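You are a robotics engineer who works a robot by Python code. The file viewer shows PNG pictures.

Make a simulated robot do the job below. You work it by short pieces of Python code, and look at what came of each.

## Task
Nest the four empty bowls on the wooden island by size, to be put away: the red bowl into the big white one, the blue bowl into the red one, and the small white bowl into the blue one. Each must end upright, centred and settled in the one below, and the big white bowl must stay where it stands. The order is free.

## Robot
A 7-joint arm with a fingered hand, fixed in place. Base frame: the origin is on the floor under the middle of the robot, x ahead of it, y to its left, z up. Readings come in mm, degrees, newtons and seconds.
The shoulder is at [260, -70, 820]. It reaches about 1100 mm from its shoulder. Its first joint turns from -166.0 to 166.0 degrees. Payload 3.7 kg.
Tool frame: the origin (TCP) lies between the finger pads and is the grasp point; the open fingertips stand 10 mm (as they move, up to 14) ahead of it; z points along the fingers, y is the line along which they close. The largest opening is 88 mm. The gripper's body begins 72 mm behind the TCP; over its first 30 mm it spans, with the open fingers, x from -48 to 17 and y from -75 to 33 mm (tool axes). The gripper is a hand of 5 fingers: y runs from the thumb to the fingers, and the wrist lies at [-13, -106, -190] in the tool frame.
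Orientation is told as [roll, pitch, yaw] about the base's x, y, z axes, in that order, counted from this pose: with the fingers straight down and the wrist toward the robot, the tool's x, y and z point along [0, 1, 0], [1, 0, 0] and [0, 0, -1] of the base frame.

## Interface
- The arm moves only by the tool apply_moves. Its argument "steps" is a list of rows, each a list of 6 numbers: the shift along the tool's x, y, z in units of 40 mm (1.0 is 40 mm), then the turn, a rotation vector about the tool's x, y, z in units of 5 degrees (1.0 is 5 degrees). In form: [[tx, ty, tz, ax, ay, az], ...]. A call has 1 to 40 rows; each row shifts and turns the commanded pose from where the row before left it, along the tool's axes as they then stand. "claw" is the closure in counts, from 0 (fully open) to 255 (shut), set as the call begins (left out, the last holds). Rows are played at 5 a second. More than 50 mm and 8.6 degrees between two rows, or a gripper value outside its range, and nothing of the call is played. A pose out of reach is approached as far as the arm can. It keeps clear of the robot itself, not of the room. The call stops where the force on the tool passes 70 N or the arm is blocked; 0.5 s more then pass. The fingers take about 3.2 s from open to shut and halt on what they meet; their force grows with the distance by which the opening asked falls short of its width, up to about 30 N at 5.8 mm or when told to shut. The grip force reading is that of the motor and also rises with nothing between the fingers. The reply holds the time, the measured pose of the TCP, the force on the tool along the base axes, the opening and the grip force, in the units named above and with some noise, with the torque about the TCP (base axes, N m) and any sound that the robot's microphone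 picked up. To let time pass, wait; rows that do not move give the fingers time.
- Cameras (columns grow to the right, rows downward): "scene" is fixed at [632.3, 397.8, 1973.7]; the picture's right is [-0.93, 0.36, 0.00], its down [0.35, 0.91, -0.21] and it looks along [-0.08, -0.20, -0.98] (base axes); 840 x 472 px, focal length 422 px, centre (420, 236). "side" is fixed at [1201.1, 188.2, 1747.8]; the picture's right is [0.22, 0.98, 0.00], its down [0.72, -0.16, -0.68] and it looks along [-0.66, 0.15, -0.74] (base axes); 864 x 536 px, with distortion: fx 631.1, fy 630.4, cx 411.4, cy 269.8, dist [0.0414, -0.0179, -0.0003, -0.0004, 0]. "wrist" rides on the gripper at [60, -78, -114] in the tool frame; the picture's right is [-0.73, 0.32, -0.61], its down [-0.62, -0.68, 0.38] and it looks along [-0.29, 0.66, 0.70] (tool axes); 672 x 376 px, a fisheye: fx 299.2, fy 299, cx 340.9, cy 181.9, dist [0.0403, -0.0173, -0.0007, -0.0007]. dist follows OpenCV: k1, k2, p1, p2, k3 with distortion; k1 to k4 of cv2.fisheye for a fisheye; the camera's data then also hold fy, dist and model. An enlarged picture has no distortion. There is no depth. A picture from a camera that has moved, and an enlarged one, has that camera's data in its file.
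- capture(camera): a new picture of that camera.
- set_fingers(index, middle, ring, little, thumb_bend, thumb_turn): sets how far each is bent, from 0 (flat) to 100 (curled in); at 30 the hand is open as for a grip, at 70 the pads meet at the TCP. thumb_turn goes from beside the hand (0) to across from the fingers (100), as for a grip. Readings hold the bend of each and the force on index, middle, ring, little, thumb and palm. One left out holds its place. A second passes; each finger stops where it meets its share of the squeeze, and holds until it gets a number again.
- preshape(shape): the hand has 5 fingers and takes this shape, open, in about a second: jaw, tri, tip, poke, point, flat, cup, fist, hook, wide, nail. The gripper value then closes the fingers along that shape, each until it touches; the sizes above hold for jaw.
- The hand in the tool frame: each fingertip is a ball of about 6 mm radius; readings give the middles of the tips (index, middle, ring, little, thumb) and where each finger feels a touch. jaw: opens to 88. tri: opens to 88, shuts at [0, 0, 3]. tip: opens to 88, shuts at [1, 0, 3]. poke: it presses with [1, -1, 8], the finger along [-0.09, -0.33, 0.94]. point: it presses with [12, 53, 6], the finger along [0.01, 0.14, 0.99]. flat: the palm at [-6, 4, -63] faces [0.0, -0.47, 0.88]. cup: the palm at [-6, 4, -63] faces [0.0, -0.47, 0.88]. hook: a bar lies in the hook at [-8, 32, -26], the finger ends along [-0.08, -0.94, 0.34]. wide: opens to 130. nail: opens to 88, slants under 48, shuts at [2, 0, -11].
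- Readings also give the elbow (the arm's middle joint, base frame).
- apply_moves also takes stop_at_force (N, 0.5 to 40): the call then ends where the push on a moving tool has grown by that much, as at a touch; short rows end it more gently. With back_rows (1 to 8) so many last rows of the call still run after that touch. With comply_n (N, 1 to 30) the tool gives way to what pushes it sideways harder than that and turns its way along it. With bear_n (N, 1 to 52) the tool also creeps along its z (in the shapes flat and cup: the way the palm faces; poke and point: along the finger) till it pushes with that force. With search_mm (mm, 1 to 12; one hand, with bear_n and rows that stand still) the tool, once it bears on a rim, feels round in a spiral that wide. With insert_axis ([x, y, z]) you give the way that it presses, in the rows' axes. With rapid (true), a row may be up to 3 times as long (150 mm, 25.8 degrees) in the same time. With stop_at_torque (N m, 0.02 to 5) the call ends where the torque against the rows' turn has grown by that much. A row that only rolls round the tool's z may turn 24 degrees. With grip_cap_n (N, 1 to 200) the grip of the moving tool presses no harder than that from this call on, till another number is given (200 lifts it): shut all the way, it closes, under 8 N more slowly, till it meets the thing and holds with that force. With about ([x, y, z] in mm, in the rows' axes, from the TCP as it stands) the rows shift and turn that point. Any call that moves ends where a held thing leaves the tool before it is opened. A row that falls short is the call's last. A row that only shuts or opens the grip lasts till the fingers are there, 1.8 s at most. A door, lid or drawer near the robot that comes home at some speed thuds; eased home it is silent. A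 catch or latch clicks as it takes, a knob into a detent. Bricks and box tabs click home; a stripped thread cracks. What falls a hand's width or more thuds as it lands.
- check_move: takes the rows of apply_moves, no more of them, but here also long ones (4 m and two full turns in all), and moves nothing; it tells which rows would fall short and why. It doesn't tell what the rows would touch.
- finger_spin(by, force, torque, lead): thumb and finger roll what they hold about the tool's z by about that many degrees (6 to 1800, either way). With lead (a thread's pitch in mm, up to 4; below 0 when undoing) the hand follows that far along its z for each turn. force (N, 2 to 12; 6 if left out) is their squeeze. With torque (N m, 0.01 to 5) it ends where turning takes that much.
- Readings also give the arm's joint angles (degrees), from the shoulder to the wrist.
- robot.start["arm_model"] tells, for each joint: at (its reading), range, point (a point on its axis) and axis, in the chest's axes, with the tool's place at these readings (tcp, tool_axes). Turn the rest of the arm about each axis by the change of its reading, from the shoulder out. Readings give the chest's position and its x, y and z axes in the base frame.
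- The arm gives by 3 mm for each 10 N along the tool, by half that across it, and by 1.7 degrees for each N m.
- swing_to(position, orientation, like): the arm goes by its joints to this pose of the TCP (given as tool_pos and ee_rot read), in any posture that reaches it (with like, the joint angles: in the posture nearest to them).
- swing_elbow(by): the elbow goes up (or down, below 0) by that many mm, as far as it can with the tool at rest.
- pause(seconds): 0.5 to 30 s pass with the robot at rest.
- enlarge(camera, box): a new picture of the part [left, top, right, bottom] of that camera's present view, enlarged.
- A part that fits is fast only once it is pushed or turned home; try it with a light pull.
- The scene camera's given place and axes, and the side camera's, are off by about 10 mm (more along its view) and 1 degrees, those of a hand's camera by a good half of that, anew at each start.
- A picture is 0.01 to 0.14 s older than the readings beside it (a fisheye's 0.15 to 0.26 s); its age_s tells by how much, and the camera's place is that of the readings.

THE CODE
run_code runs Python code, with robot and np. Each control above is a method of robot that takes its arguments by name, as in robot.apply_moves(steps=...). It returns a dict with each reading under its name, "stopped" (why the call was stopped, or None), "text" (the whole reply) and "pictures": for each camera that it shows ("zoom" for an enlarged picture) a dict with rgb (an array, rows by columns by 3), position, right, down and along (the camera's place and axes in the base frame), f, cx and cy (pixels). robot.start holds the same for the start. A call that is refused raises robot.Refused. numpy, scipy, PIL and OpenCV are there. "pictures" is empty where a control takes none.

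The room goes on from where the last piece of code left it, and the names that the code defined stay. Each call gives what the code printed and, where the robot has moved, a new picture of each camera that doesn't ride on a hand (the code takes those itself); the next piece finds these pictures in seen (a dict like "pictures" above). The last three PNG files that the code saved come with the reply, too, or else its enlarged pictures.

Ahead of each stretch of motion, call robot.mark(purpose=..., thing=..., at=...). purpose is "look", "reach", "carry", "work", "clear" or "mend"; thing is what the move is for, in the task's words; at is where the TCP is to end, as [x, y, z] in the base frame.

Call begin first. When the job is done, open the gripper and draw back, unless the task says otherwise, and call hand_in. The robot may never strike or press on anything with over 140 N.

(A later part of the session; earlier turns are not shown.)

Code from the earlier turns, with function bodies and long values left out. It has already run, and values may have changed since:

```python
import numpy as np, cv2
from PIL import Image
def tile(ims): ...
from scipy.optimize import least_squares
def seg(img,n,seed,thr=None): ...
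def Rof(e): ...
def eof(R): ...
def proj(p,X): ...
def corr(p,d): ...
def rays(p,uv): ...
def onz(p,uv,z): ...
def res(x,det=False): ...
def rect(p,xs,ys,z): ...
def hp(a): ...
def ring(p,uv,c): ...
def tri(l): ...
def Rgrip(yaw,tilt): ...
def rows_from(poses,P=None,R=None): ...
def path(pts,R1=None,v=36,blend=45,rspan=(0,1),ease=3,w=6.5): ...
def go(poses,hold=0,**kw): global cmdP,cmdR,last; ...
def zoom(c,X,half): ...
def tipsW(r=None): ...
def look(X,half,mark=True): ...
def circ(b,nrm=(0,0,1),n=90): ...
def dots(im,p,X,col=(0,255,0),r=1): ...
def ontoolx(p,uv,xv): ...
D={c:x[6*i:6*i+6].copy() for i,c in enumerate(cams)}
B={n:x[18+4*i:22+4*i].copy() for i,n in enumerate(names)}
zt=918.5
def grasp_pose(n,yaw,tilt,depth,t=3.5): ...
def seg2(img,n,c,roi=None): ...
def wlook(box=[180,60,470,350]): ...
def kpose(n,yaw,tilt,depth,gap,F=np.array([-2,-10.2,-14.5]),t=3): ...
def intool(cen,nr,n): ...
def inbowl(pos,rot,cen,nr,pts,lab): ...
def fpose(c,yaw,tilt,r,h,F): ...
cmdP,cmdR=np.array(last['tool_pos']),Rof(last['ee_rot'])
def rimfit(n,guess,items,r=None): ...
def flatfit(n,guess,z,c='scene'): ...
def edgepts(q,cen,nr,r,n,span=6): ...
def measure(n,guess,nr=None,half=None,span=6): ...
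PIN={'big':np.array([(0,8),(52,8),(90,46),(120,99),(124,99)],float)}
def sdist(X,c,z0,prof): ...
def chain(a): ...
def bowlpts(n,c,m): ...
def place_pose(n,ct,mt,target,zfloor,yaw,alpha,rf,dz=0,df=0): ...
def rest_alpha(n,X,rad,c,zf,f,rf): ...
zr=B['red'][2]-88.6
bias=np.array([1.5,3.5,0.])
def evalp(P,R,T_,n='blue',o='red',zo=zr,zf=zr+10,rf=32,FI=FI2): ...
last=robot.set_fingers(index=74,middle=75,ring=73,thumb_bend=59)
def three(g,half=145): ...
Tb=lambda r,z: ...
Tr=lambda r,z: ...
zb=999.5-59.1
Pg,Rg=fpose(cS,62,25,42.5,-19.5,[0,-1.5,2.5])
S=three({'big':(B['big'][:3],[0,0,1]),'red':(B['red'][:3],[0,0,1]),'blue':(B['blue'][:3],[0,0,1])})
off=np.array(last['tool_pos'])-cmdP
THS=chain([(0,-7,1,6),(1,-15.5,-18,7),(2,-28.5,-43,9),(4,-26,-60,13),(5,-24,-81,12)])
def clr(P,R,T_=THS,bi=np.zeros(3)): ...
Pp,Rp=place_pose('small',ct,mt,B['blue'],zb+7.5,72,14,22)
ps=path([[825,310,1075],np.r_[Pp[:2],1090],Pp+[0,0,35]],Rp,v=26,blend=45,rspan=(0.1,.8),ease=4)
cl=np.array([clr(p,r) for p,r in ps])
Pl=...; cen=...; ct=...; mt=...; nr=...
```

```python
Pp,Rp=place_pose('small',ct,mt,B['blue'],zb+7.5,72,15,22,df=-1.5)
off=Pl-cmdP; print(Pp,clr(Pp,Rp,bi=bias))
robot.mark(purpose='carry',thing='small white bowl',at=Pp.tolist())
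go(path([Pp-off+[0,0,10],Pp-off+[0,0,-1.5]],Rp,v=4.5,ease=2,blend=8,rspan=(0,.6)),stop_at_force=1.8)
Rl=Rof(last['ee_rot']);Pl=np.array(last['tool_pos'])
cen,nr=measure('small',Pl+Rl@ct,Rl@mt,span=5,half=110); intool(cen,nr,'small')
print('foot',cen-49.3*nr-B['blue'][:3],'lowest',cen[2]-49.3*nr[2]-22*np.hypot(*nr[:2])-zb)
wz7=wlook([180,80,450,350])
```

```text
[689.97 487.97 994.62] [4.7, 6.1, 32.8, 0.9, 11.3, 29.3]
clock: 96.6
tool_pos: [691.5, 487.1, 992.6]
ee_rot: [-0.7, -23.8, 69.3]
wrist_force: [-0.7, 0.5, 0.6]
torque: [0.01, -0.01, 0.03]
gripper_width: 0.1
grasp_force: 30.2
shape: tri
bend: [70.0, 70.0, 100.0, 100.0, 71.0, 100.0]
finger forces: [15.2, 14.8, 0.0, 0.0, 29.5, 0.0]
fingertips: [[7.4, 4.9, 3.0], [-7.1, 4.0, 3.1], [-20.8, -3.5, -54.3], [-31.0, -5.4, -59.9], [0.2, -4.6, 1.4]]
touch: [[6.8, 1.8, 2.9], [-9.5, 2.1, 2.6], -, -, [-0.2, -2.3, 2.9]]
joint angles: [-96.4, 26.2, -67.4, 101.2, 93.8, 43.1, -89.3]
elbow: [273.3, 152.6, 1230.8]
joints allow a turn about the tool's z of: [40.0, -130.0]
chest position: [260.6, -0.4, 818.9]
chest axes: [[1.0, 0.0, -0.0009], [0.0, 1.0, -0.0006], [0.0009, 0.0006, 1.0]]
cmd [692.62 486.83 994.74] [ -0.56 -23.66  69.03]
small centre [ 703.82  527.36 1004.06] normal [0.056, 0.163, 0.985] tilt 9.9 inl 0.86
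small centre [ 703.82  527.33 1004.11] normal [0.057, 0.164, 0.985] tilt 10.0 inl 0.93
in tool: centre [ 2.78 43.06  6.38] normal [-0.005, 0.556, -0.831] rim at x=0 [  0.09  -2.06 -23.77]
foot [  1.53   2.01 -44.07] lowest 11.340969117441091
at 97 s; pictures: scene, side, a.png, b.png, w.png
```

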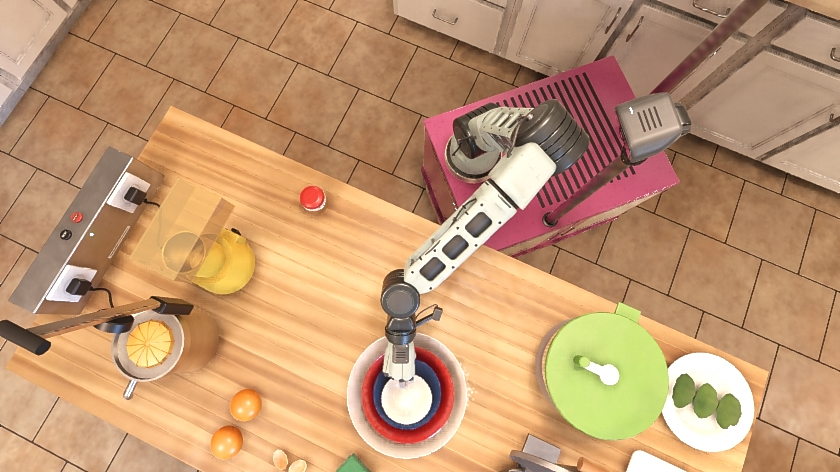

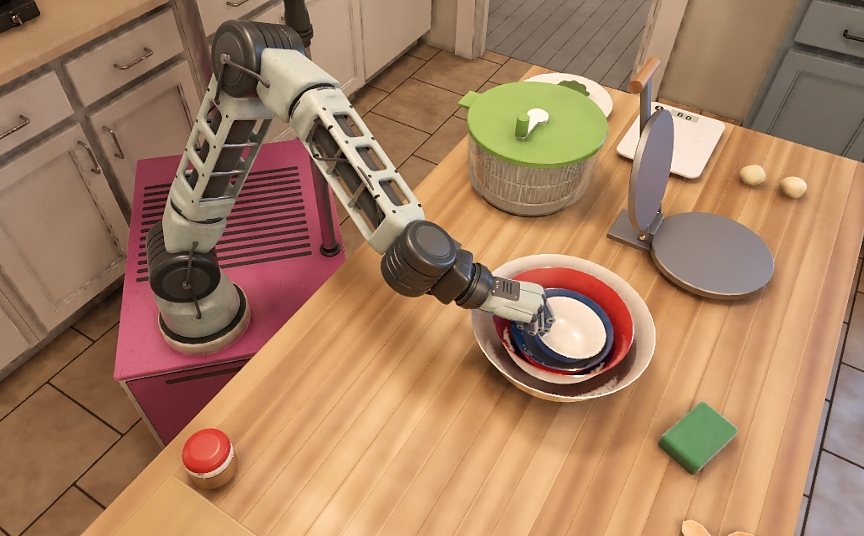

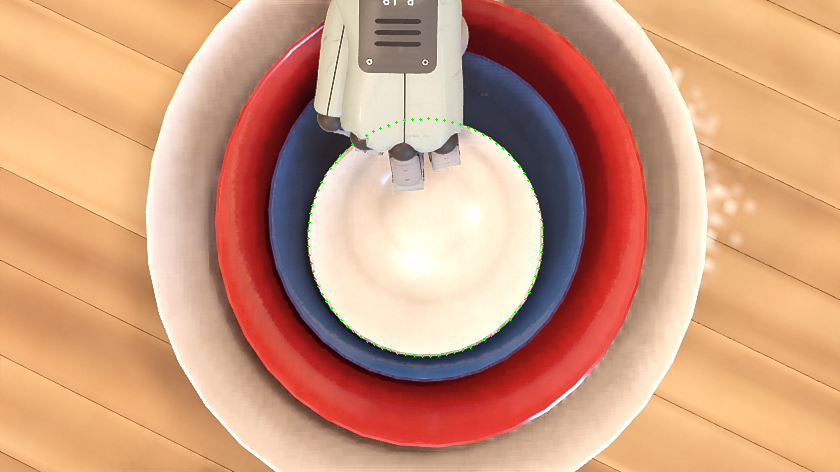

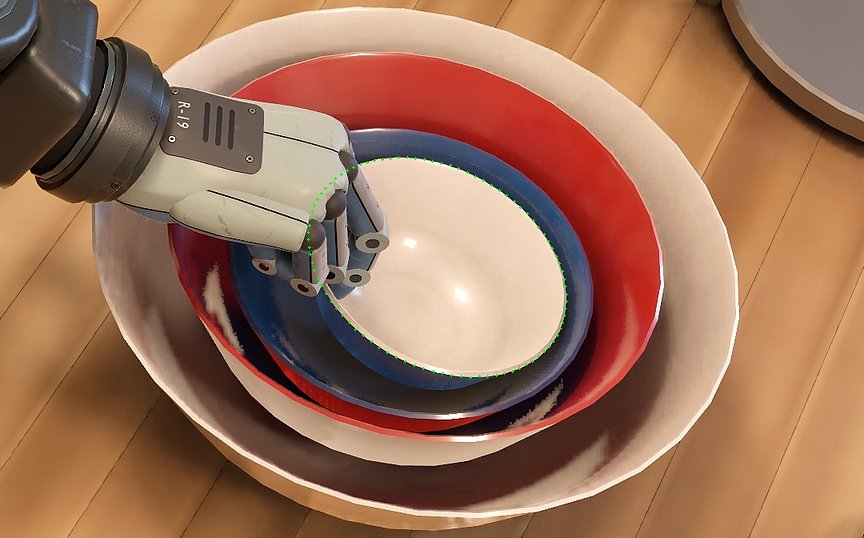

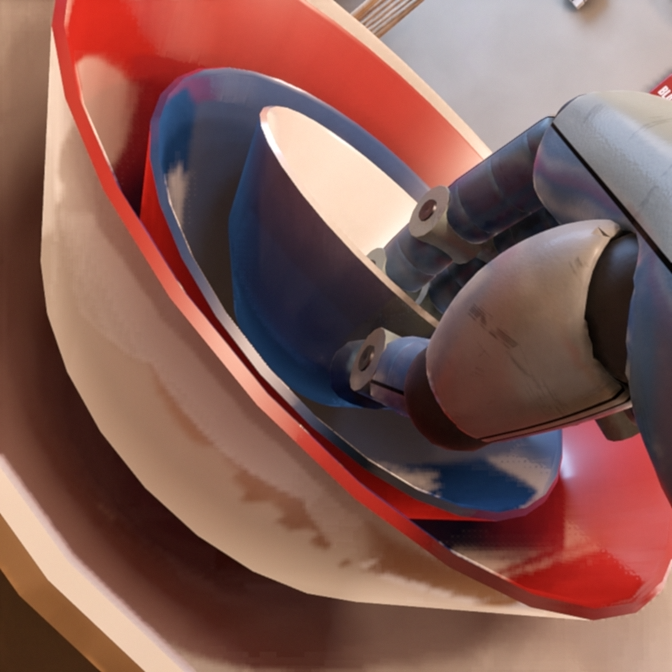

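```python
PIN['blue']=np.array([(0,11),(33,11),(53,29),(68.5,59.1),(72,59.1)],float)
fdir=np.r_[nr[:2],0]/np.hypot(*nr[:2]); cR=B['blue'][:3]+bias
TH3=chain([(0,-17.5,1.5,6),(1,-27,-19,7),(2,-34.5,-44,9),(4,-29.5,-61,13),(5,-24,-81,12)])
FI3=np.array([[7,14.5,3],[-7,14.5,3.]])
fy=np.r_[cR[:2]-Pl[:2],0];fy/=np.linalg.norm(fy)
def ev(dr,dz,tilt,T_):
    P,R=Pl-fy*dr+[0,0,dz],Rof([-.5,-tilt,69])
    a=evalp(P,R,T_,'small','blue',zb,zb+11,22,FI3)
    return (dr,float(a[0]),float((sdist(P+T_[:,:3]@R.T,B['red'][:3]+bias,zr,PIN['red'])-T_[:,3]).min().round()),float(a[1]))
print(ev(0,0,23.8,THS),ev(3,-1,8,THS),ev(4,-2,4,THS))
for tilt in (8,3):
    print('tilt',tilt)
    for dz in (-2,2,6,12,20,30):
        print(dz,[ev(dr,dz,tilt,TH3) for dr in (0,2,4,6,8,11)])
```

```text
(0, 3.0, 5.0, 13.25) (3, 8.0, 15.0, 9.0) (4, 8.2, 17.0, 7.75)
tilt 8
-2 [(0, 0.2, 12.0, 0.75), (2, -1.5, 10.0, 0.0), (4, -3.2, 8.0, 0.0), (6, -4.5, 7.0, 0.0), (8, -6.2, 5.0, 0.0), (11, -8.3, 2.0, 0.0)]
2 [(0, 2.4, 14.0, 2.0), (2, 0.9, 12.0, 0.25), (4, -0.8, 10.0, 0.0), (6, -2.5, 9.0, 0.0), (8, -3.8, 7.0, 0.0), (11, -6.4, 4.0, 0.0)]
6 [(0, 4.7, 16.0, 3.25), (2, 3.1, 14.0, 1.5), (4, 1.6, 12.0, 0.0), (6, -0.2, 10.0, 0.0), (8, -1.9, 9.0, 0.0), (11, -4.0, 6.0, 0.0)]
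12 [(0, 8.1, 19.0, 4.75), (2, 6.6, 17.0, 3.0), (4, 5.0, 15.0, 1.5), (6, 3.2, 13.0, 0.0), (8, 1.6, 12.0, 0.0), (11, -0.6, 9.0, 0.0)]
20 [(0, 12.8, 22.0, 0.0), (2, 11.1, 21.0, 0.0), (4, 9.5, 19.0, 0.0), (6, 7.9, 17.0, 0.0), (8, 6.5, 16.0, 0.0), (11, 4.7, 13.0, 0.0)]
30 [(0, 19.3, 27.0, 0.0), (2, 18.0, 26.0, 0.0), (4, 16.9, 24.0, 0.0), (6, 15.8, 22.0, 0.0), (8, 15.0, 21.0, 0.0), (11, 13.9, 18.0, 0.0)]
tilt 3
-2 [(0, 2.3, 16.0, 1.0), (2, 0.6, 14.0, 0.0), (4, -1.1, 13.0, 0.0), (6, -2.8, 11.0, 0.0), (8, -4.6, 9.0, 0.0), (11, -7.0, 6.0, 0.0)]
2 [(0, 4.3, 18.0, 2.25), (2, 2.6, 16.0, 0.5), (4, 0.9, 14.0, 0.0), (6, -0.8, 12.0, 0.0), (8, -2.5, 11.0, 0.0), (11, -5.2, 8.0, 0.0)]
6 [(0, 6.4, 19.0, 3.25), (2, 4.6, 18.0, 1.75), (4, 2.9, 16.0, 0.0), (6, 1.2, 14.0, 0.0), (8, -0.5, 12.0, 0.0), (11, -3.1, 9.0, 0.0)]
12 [(0, 9.4, 22.0, 4.75), (2, 7.6, 20.0, 3.25), (4, 5.9, 18.0, 1.5), (6, 4.3, 16.0, 0.0), (8, 2.5, 15.0, 0.0), (11, -0.2, 12.0, 0.0)]
20 [(0, 13.4, 25.0, 0.0), (2, 11.8, 23.0, 0.0), (4, 10.2, 22.0, 0.0), (6, 8.8, 20.0, 0.0), (8, 7.5, 18.0, 0.0), (11, 5.9, 15.0, 0.0)]
30 [(0, 20.3, 30.0, 0.0), (2, 19.1, 28.0, 0.0), (4, 18.0, 26.0, 0.0), (6, 17.1, 25.0, 0.0), (8, 16.2, 23.0, 0.0), (11, 15.3, 20.0, 0.0)]
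at 97 s; pictures: none, as the robot has not moved
```

```python
P0=cmdP.copy()
mk=lambda seq:[(P0-fy*a+[0,0,b],Rof([-.5,-t,69])) for a,b,t in seq]
robot.mark(purpose='carry',thing='small white bowl',at=(P0-fy*1.5+[0,0,-1.5]).tolist())
go(mk([(.2,-.2,21),(.6,-.6,16),(1,-1,11),(1.4,-1.4,6.5),(1.5,-1.5,4)]))
if np.linalg.norm(last['wrist_force'])<5:
    ps=mk([(1.5,-1,3),(1.5,0.5,3),(1.5,2,3),(2,3.5,3),(3,6.5,3),(5,12,3),(8,21,3),(12,35,4),(18,55,6),(25,75,8),(29,85,9)])
    robot.mark(purpose='clear',thing='small white bowl',at=ps[-1][0].tolist())
    go(ps,claw=208)
S=three({'big':(B['big'][:3],[0,0,1]),'red':(B['red'][:3],[0,0,1]),'blue':(B['blue'][:3],[0,0,1]),'small':(B['blue'][:3]+[1,1,1],[0,0,1])})
wz5=wlook([140,40,470,370])
```

```text
clock: 98.2
tool_pos: [690.4, 484.6, 994.0]
ee_rot: [-0.8, -3.8, 69.2]
wrist_force: [-1.3, -0.3, 2.2]
torque: [0.14, -0.07, 0.02]
gripper_width: 0.1
grasp_force: 30.5
shape: tri
bend: [71.0, 71.0, 100.0, 100.0, 71.0, 100.0]
finger forces: [15.7, 13.9, 0.0, 0.0, 29.1, 0.0]
fingertips: [[6.2, 3.8, 3.1], [-6.7, 3.0, 2.7], [-20.8, -3.5, -54.3], [-31.0, -5.4, -59.9], [1.2, -7.1, 3.3]]
touch: [[7.1, 0.5, 2.6], [-9.7, 0.1, 7.1], -, -, [-1.0, -2.6, 2.6]]
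joint angles: [-94.8, 34.3, -72.7, 88.0, 68.1, 57.3, -61.9]
elbow: [274.1, 205.2, 1199.5]
joints allow a turn about the tool's z of: [140.0, -100.0]
chest position: [260.5, -0.4, 818.9]
chest axes: [[1.0, 0.0, -0.0009], [0.0, 1.0, -0.0007], [0.0009, 0.0007, 1.0]]
cmd [692.22 485.38 993.24] [-0.5 -4.  69. ]
clock: 100.7
tool_pos: [684.7, 460.2, 1080.1]
ee_rot: [-0.7, -8.8, 69.0]
wrist_force: [-0.6, 0.4, 0.3]
torque: [0.01, 0.01, 0.0]
gripper_width: 16.9
grasp_force: 0.1
shape: tri
bend: [62.0, 62.0, 95.0, 96.0, 62.0, 100.0]
finger forces: [0.0, 0.1, 0.0, 0.0, 0.0, 0.1]
fingertips: [[6.3, 14.1, 4.7], [-6.5, 14.2, 4.5], [-21.3, -6.0, -46.5], [-30.7, -6.5, -51.6], [0.1, -14.8, 1.9]]
joint angles: [-98.5, 27.9, -77.6, 85.6, 64.7, 59.1, -58.9]
elbow: [264.4, 160.5, 1225.4]
joints allow a turn about the tool's z of: [140.0, -90.0]
chest position: [260.5, -0.4, 818.9]
chest axes: [[1.0, 0.0001, -0.0009], [-0.0001, 1.0, -0.0005], [0.0009, 0.0005, 1.0]]
cmd [ 684.75  458.92 1079.74] [-0.5 -9.  69. ]
big centre [ 698.33  515.52 1018.91] normal [-0.009, 0.01, 1.0] tilt 0.8 inl 0.86
   foot [ 0.82 -0.85  1.62]
red centre [ 696.62  516.01 1020.41] normal [-0.018, 0.006, 1.0] tilt 1.1 inl 0.76
   foot [-0.17  0.05 13.32]
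blue centre [699.56 517.31 999.5 ] normal [-0.001, -0.002, 1.0] tilt 0.2 inl 0.91
   foot [ 1.28  2.04 21.9 ]
small centre [ 704.95  515.25 1000.68] normal [0.0, -0.005, 1.0] tilt 0.3 inl 1.0
   foot [ 6.57  0.1  32.89]
at 101 s; pictures: scene, side, a.png, b.png, w.png
```

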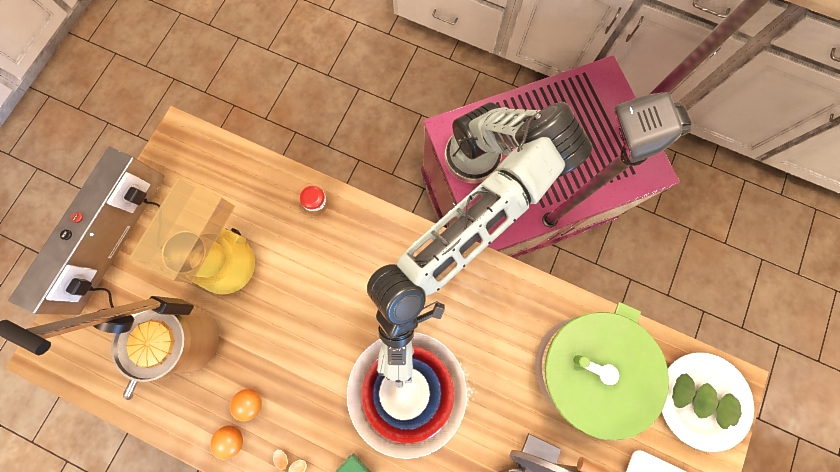

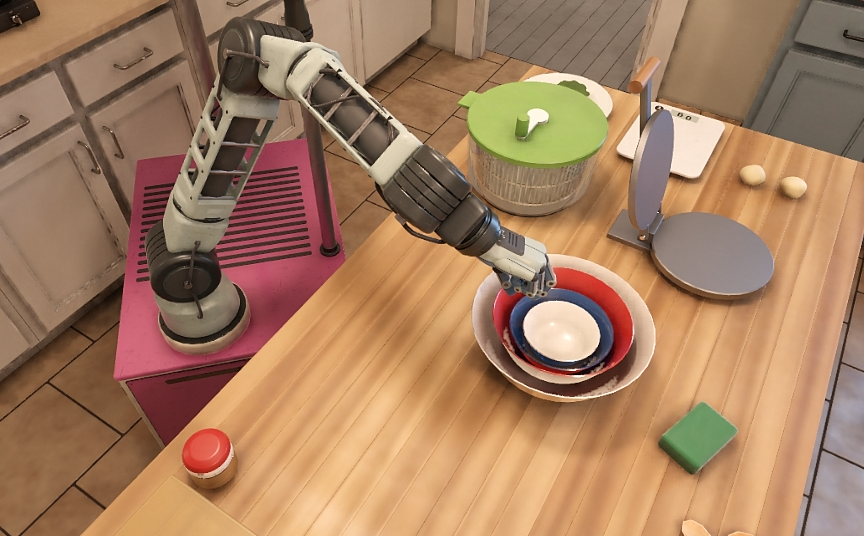

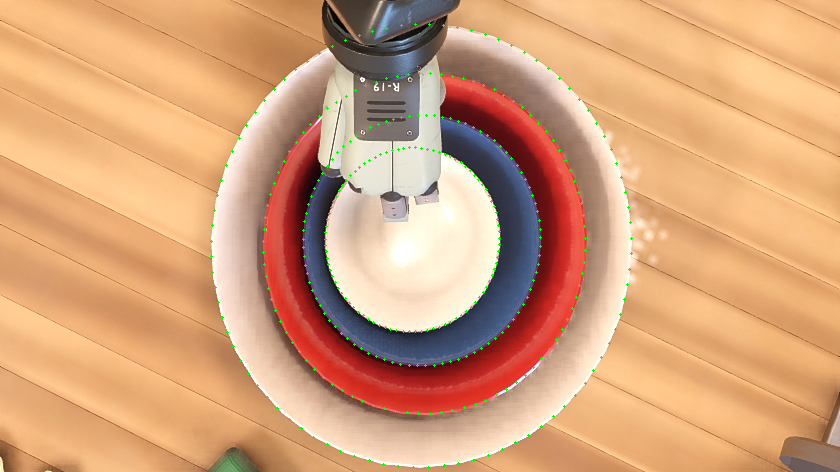

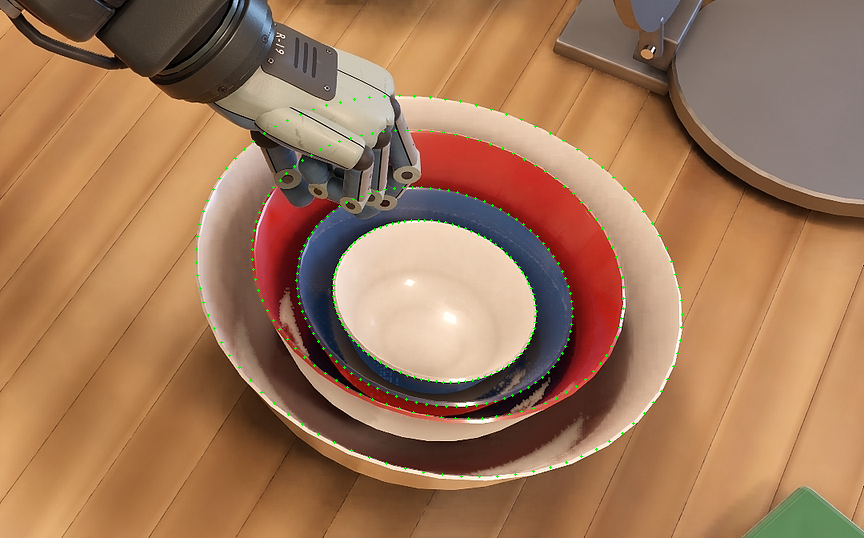

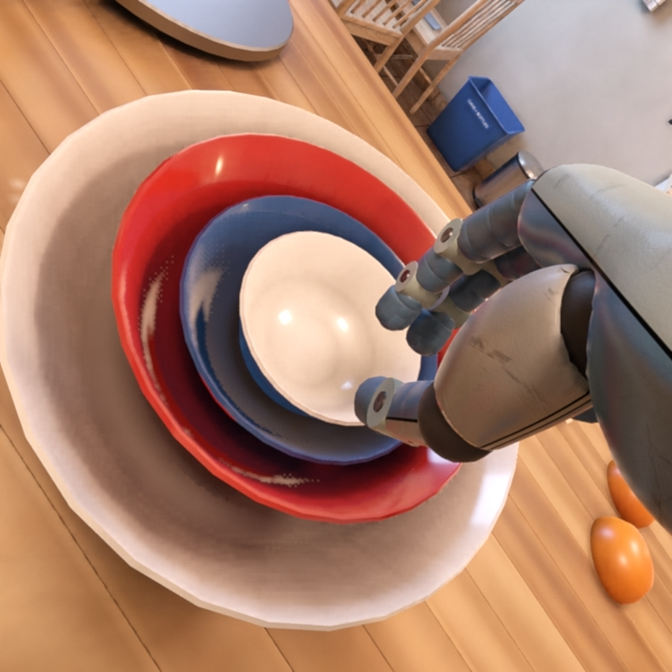

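```python
q=corr(wz5,D['wrist']); cw={}
im=wz5['rgb'].copy()
for n in ('small','blue'):
    c0=S[n][0]+bias
    for sp_ in (5,3):
        o=edgepts(q,c0,np.array([0,0,1.]),B[n][3],n,sp_);Pw=onz(q,o,c0[2])
        s_=least_squares(lambda a:np.linalg.norm(Pw[:,:2]-a[:2],axis=1)-a[2],np.r_[c0[:2],B[n][3]],loss='cauchy',f_scale=.6);c0=np.r_[s_.x[:2],c0[2]]
    cw[n]=c0;print(n,s_.x,c0-S[n][0]);dots(im,q,circ(np.r_[c0,s_.x[2]]))
Image.fromarray(im).save('w.png')
```

```text
small [708.89 518.41  55.49] [3.94 3.16 0.  ]
blue [703.73 520.73  75.58] [4.16 3.42 0.  ]
at 101 s; pictures: w.png
```

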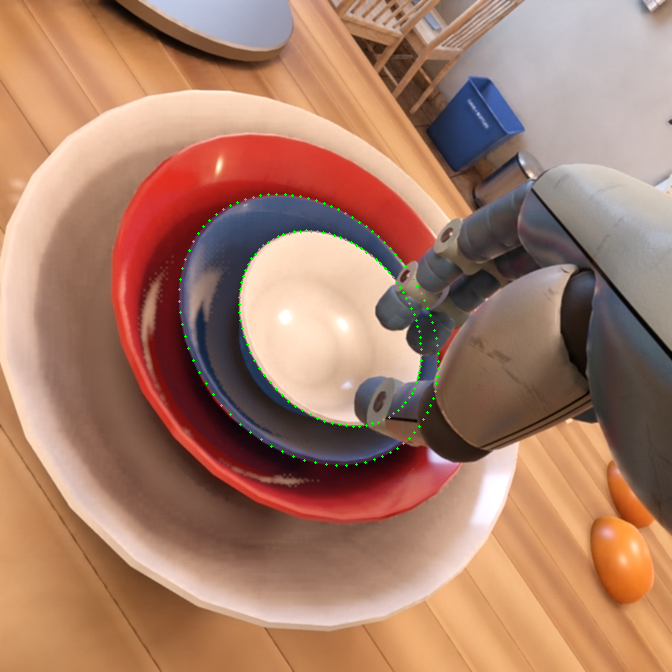

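```python
Rn=Rgrip(76,2); tgt=S['blue'][0][:2]+[-.5,-.3]+[2,2.5]
cin=np.array([3.25-33.6*.98,-.5+33.6*.19,1.5])
Pf=np.r_[tgt,994]-Rn@cin
u=np.r_[S['blue'][0][:2]-S['small'][0][:2],0];u/=np.linalg.norm(u)
robot.mark(purpose='mend',thing='small white bowl',at=Pf.tolist())
go(path([Pf-u*17+[0,0,45],Pf-u*15],Rn,v=20,blend=25,rspan=(0,.8),ease=2))
if max(last['finger forces'])<1:
    off=np.array(last['tool_pos'])-cmdP
    go(path([Pf-off],v=4,ease=2),stop_at_force=3)
S=three({'big':S['big'],'red':S['red'],'blue':S['blue'],'small':(S['small'][0]+u*5,[0,0,1])})
wz5=wlook([140,40,470,370])
```

```text
clock: 102.8
tool_pos: [685.7, 516.6, 994.5]
ee_rot: [0.1, -1.6, 75.9]
wrist_force: [-0.5, 0.7, -0.4]
torque: [-0.01, -0.02, -0.02]
gripper_width: 16.9
grasp_force: 0.1
shape: tri
bend: [62.0, 62.0, 95.0, 96.0, 62.0, 100.0]
finger forces: [0.0, 0.0, 0.0, 0.0, 0.0, 0.1]
fingertips: [[6.3, 14.1, 4.7], [-6.5, 14.2, 4.5], [-21.3, -6.0, -46.5], [-30.7, -6.5, -51.6], [0.1, -14.8, 1.9]]
joint angles: [-90.6, 36.7, -68.8, 81.2, 67.9, 63.7, -62.7]
elbow: [296.1, 219.8, 1186.6]
joints allow a turn about the tool's z of: [140.0, -90.0]
chest position: [260.6, -0.3, 818.9]
chest axes: [[1.0, 0.0, -0.001], [0.0, 1.0, -0.0008], [0.001, 0.0008, 1.0]]
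cmd [684.84 515.57 995.29] [ 0. -2. 76.]
clock: 104.3
tool_pos: [669.6, 520.3, 993.8]
ee_rot: [0.0, -1.6, 75.9]
wrist_force: [0.8, -0.4, 0.2]
torque: [0.03, 0.03, -0.01]
gripper_width: 16.9
grasp_force: 0.0
shape: tri
bend: [62.0, 62.0, 95.0, 96.0, 62.0, 100.0]
finger forces: [0.0, 0.0, 0.0, 0.0, 0.3, 0.0]
fingertips: [[6.3, 14.1, 4.7], [-6.5, 14.2, 4.5], [-21.3, -6.0, -46.5], [-30.7, -6.5, -51.6], [0.1, -14.8, 1.9]]
joint angles: [-92.9, 35.9, -69.2, 82.4, 67.0, 62.5, -61.8]
elbow: [286.1, 216.6, 1189.2]
joints allow a turn about the tool's z of: [140.0, -90.0]
chest position: [260.6, -0.3, 818.9]
chest axes: [[1.0, 0.0, -0.0009], [0.0, 1.0, -0.0007], [0.0009, 0.0007, 1.0]]
cmd [669.97 519.91 996.09] [ 0. -2. 76.]
big centre [ 698.65  515.24 1017.72] normal [-0.002, -0.004, 1.0] tilt 0.3 inl 0.88
   foot [0.47 0.23 0.42]
red centre [ 697.28  516.33 1019.17] normal [0.004, 0.004, 1.0] tilt 0.3 inl 0.7
   foot [-1.44  0.61 12.08]
blue centre [699.55 517.44 999.31] normal [-0.002, -0.001, 1.0] tilt 0.2 inl 0.89
   foot [ 1.32  2.12 21.71]
small centre [ 699.76  515.32 1000.91] normal [-0.003, -0.006, 1.0] tilt 0.4 inl 0.89
   foot [ 1.52  0.22 33.11]
at 104 s; pictures: scene, side, a.png, b.png, w.png
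```

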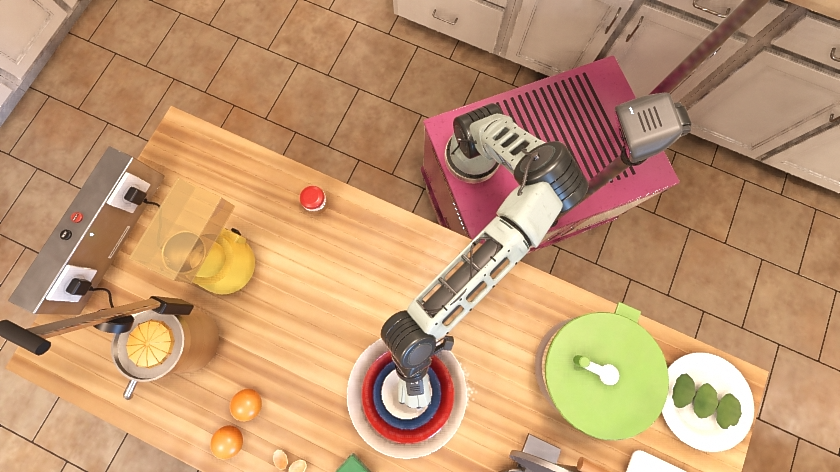

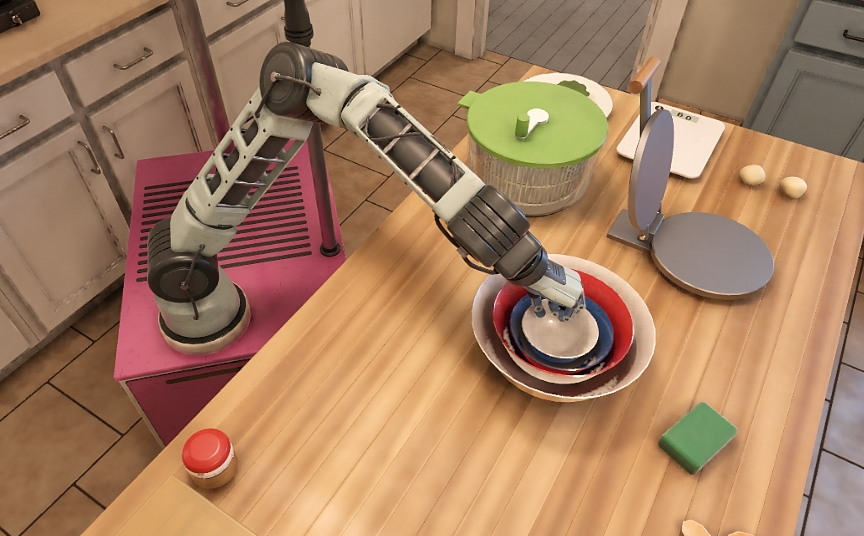

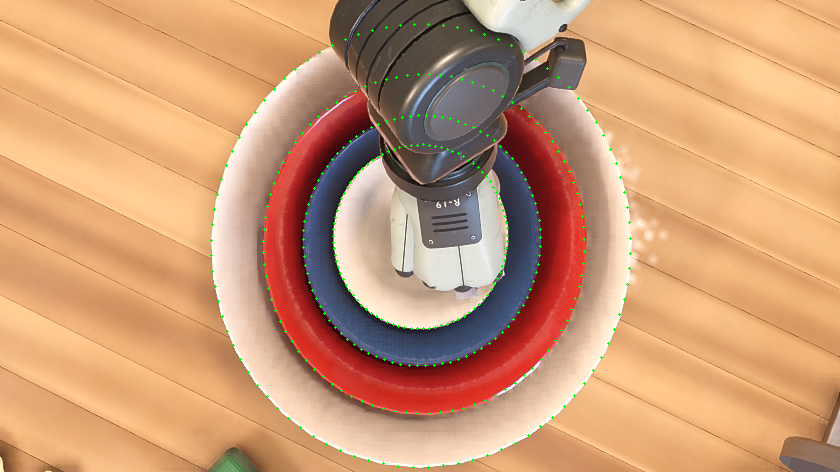

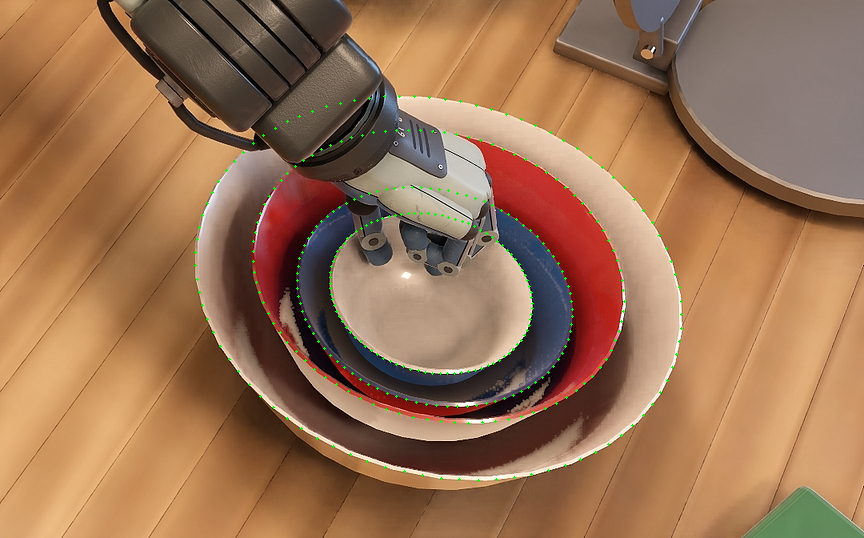

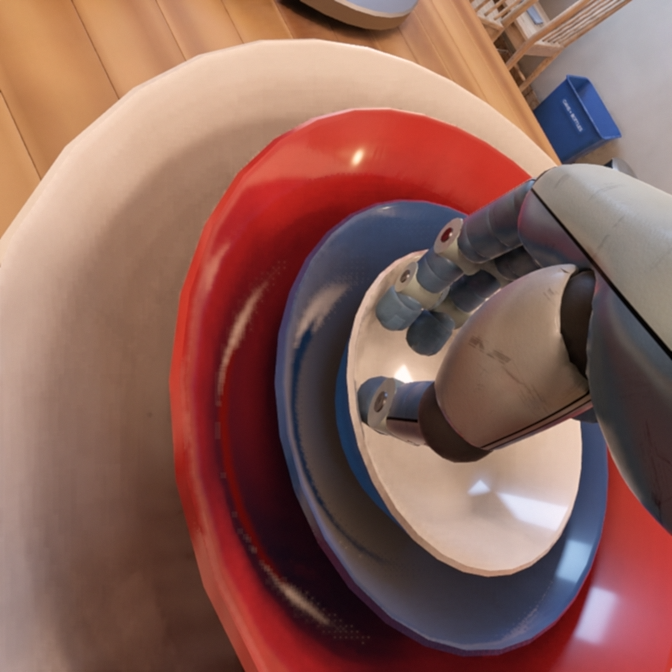

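```python
end=np.array([620,300,1180.])
robot.mark(purpose='clear',thing='nested bowls',at=end.tolist())
go(path([cmdP-u*7+[0,0,7],cmdP-u*10+[0,0,65]],v=20,blend=5,ease=3))
go(path([end],Rgrip(76,10),v=34),claw=0)
S=three(S)
now=robot.capture(camera='scene')['pictures']['scene']['rgb'].astype(float); now2=robot.capture(camera='side')['pictures']['side']['rgb'].astype(float)
d1=abs(now-robot.start['pictures']['scene']['rgb']).max(2);d2=abs(now2-robot.start['pictures']['side']['rgb']).max(2)
Image.fromarray(np.clip(np.vstack([d1,d2[:,:840]])*3,0,255).astype(np.uint8)).save('w.png')
```

```text
clock: 105.8
tool_pos: [679.6, 516.9, 1060.0]
ee_rot: [0.0, -1.6, 76.0]
wrist_force: [0.0, 0.7, 0.1]
torque: [0.0, 0.03, -0.02]
gripper_width: 16.9
grasp_force: 0.1
shape: tri
bend: [62.0, 62.0, 95.0, 96.0, 62.0, 100.0]
finger forces: [0.1, 0.0, 0.1, 0.0, 0.0, 0.0]
fingertips: [[6.3, 14.1, 4.7], [-6.5, 14.2, 4.5], [-21.3, -6.0, -46.5], [-30.7, -6.5, -51.6], [0.1, -14.8, 1.9]]
joint angles: [-89.9, 35.5, -70.8, 73.3, 64.5, 69.4, -56.0]
elbow: [302.7, 211.7, 1193.1]
joints allow a turn about the tool's z of: [130.0, -80.0]
chest position: [260.6, -0.3, 818.9]
chest axes: [[1.0, 0.0, -0.001], [0.0, 1.0, -0.0007], [0.001, 0.0007, 1.0]]
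cmd [ 679.3   516.33 1061.09] [ 0. -2. 76.]
clock: 108.2
tool_pos: [620.7, 300.4, 1180.5]
ee_rot: [-0.3, -9.7, 76.4]
wrist_force: [0.2, -0.1, -0.2]
torque: [-0.02, -0.02, -0.01]
gripper_width: 80.6
grasp_force: 0.0
shape: tri
bend: [31.0, 30.0, 95.0, 96.0, 34.0, 97.0]
finger forces: [0.0, 0.0, 0.0, 0.1, 0.0, 0.1]
fingertips: [[8.5, 49.2, 1.6], [-6.9, 49.9, 2.7], [-21.3, -6.0, -46.5], [-30.7, -6.5, -51.6], [0.8, -50.4, 0.8]]
joint angles: [-135.5, 14.8, -117.5, 92.1, 53.9, 70.7, -63.6]
elbow: [216.5, 27.4, 1275.6]
joints allow a turn about the tool's z of: [30.0, -70.0]
chest position: [260.5, -0.8, 818.9]
chest axes: [[1.0, -0.0001, -0.0008], [0.0001, 1.0, -0.0001], [0.0008, 0.0001, 1.0]]
cmd [ 620.  300. 1180.] [  0. -10.  76.]
big centre [ 698.61  515.04 1018.01] normal [-0.001, -0.003, 1.0] tilt 0.2 inl 0.95
   foot [ 0.36 -0.11  0.72]
red centre [ 696.58  515.98 1020.22] normal [-0.019, 0.003, 1.0] tilt 1.1 inl 0.8
   foot [-0.09  0.3  13.13]
blue centre [699.55 517.21 999.57] normal [-0.001, -0.003, 1.0] tilt 0.2 inl 0.98
   foot [ 1.24  2.   21.97]
small centre [ 699.34  515.1  1000.8 ] normal [-0.0, -0.005, 1.0] tilt 0.3 inl 1.0
   foot [ 0.99 -0.03 33.  ]
at 111 s; pictures: scene, side, a.png, b.png, w.png
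```

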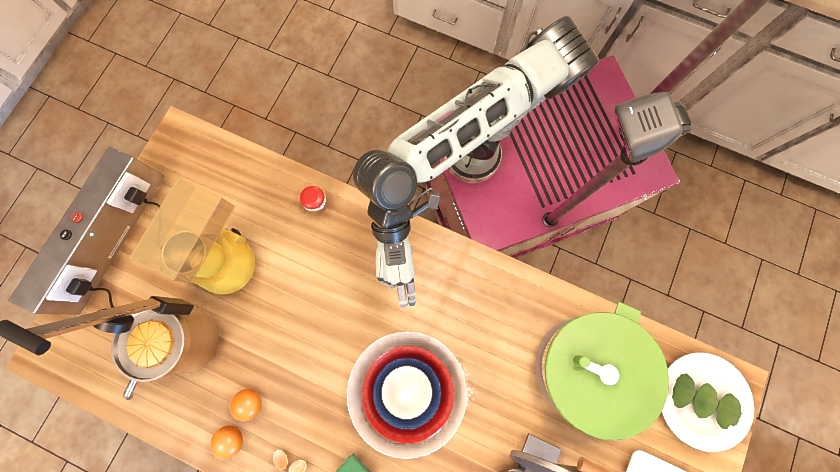

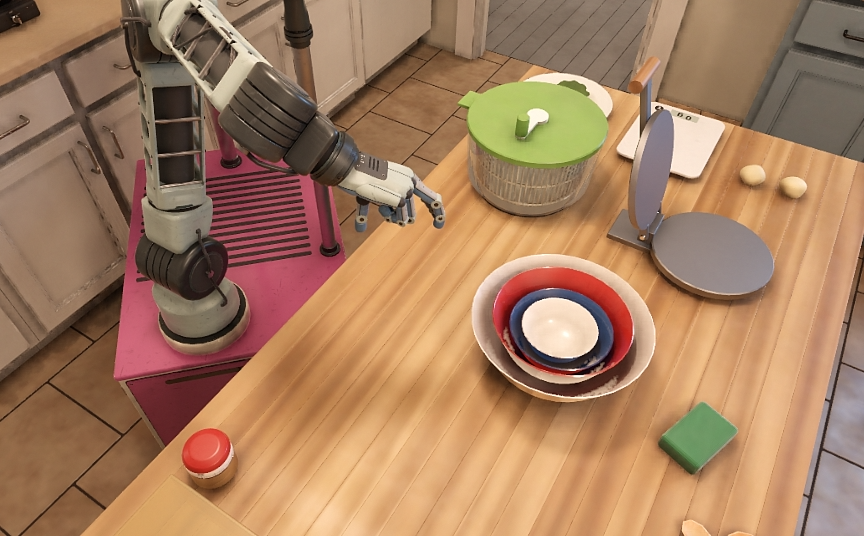

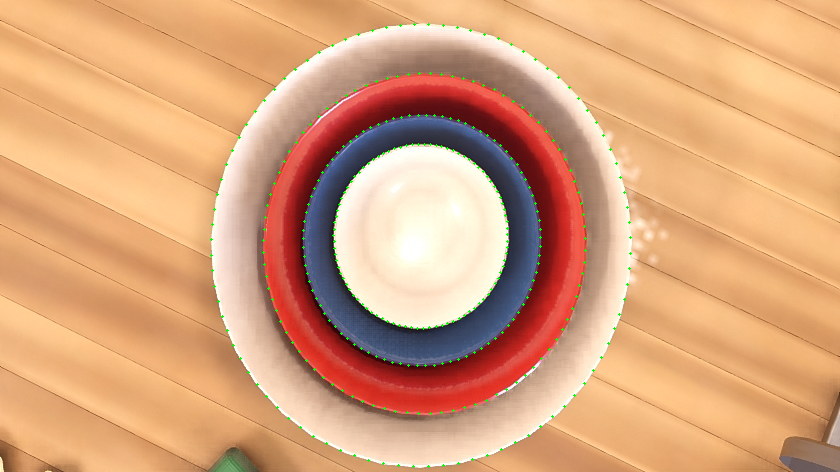

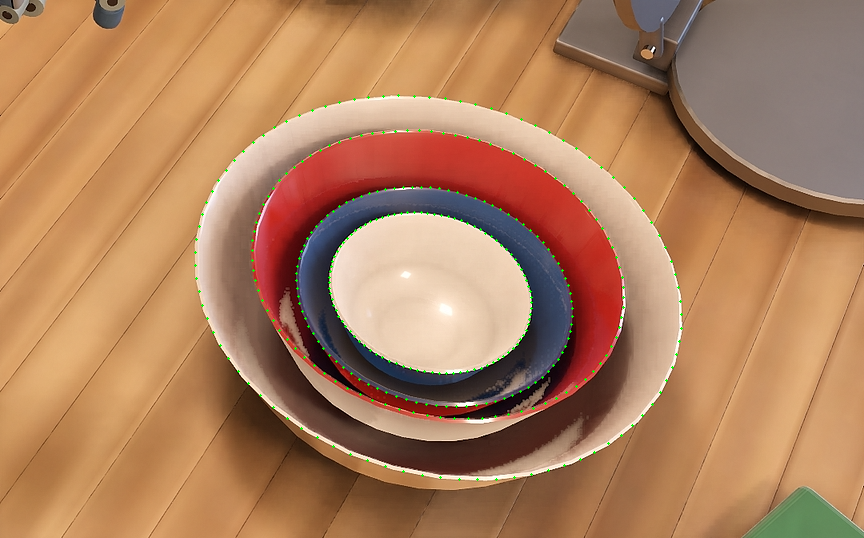

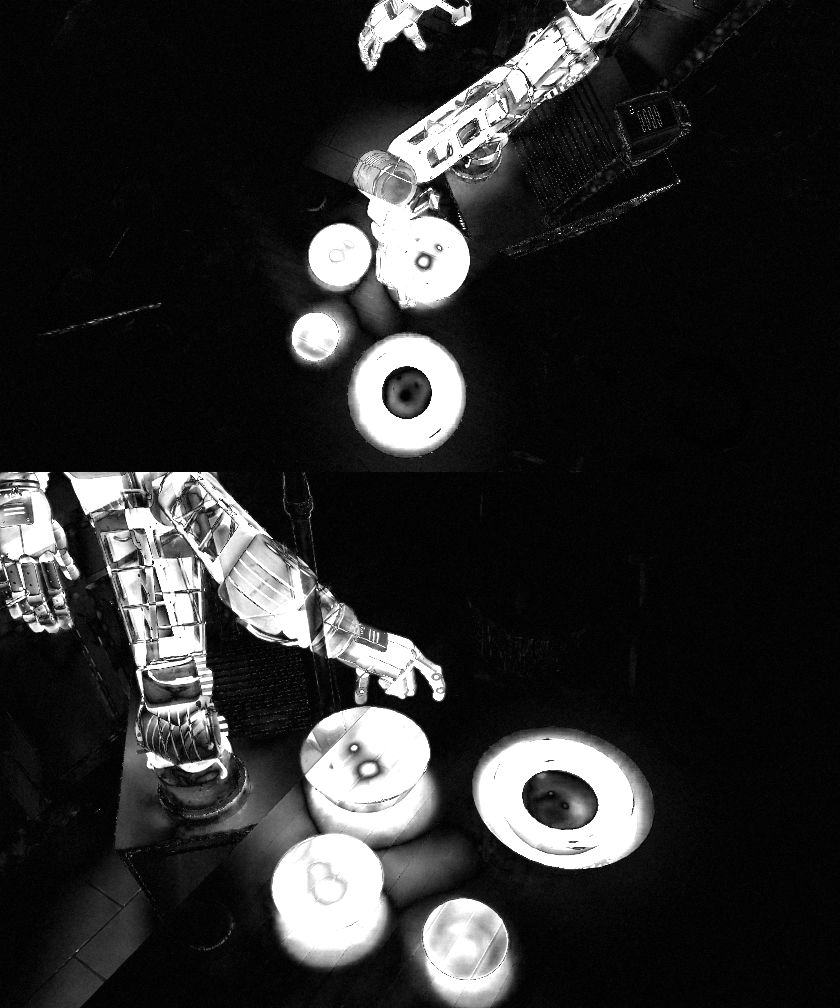

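Request:
hand_in()

```text
Handed in.
```

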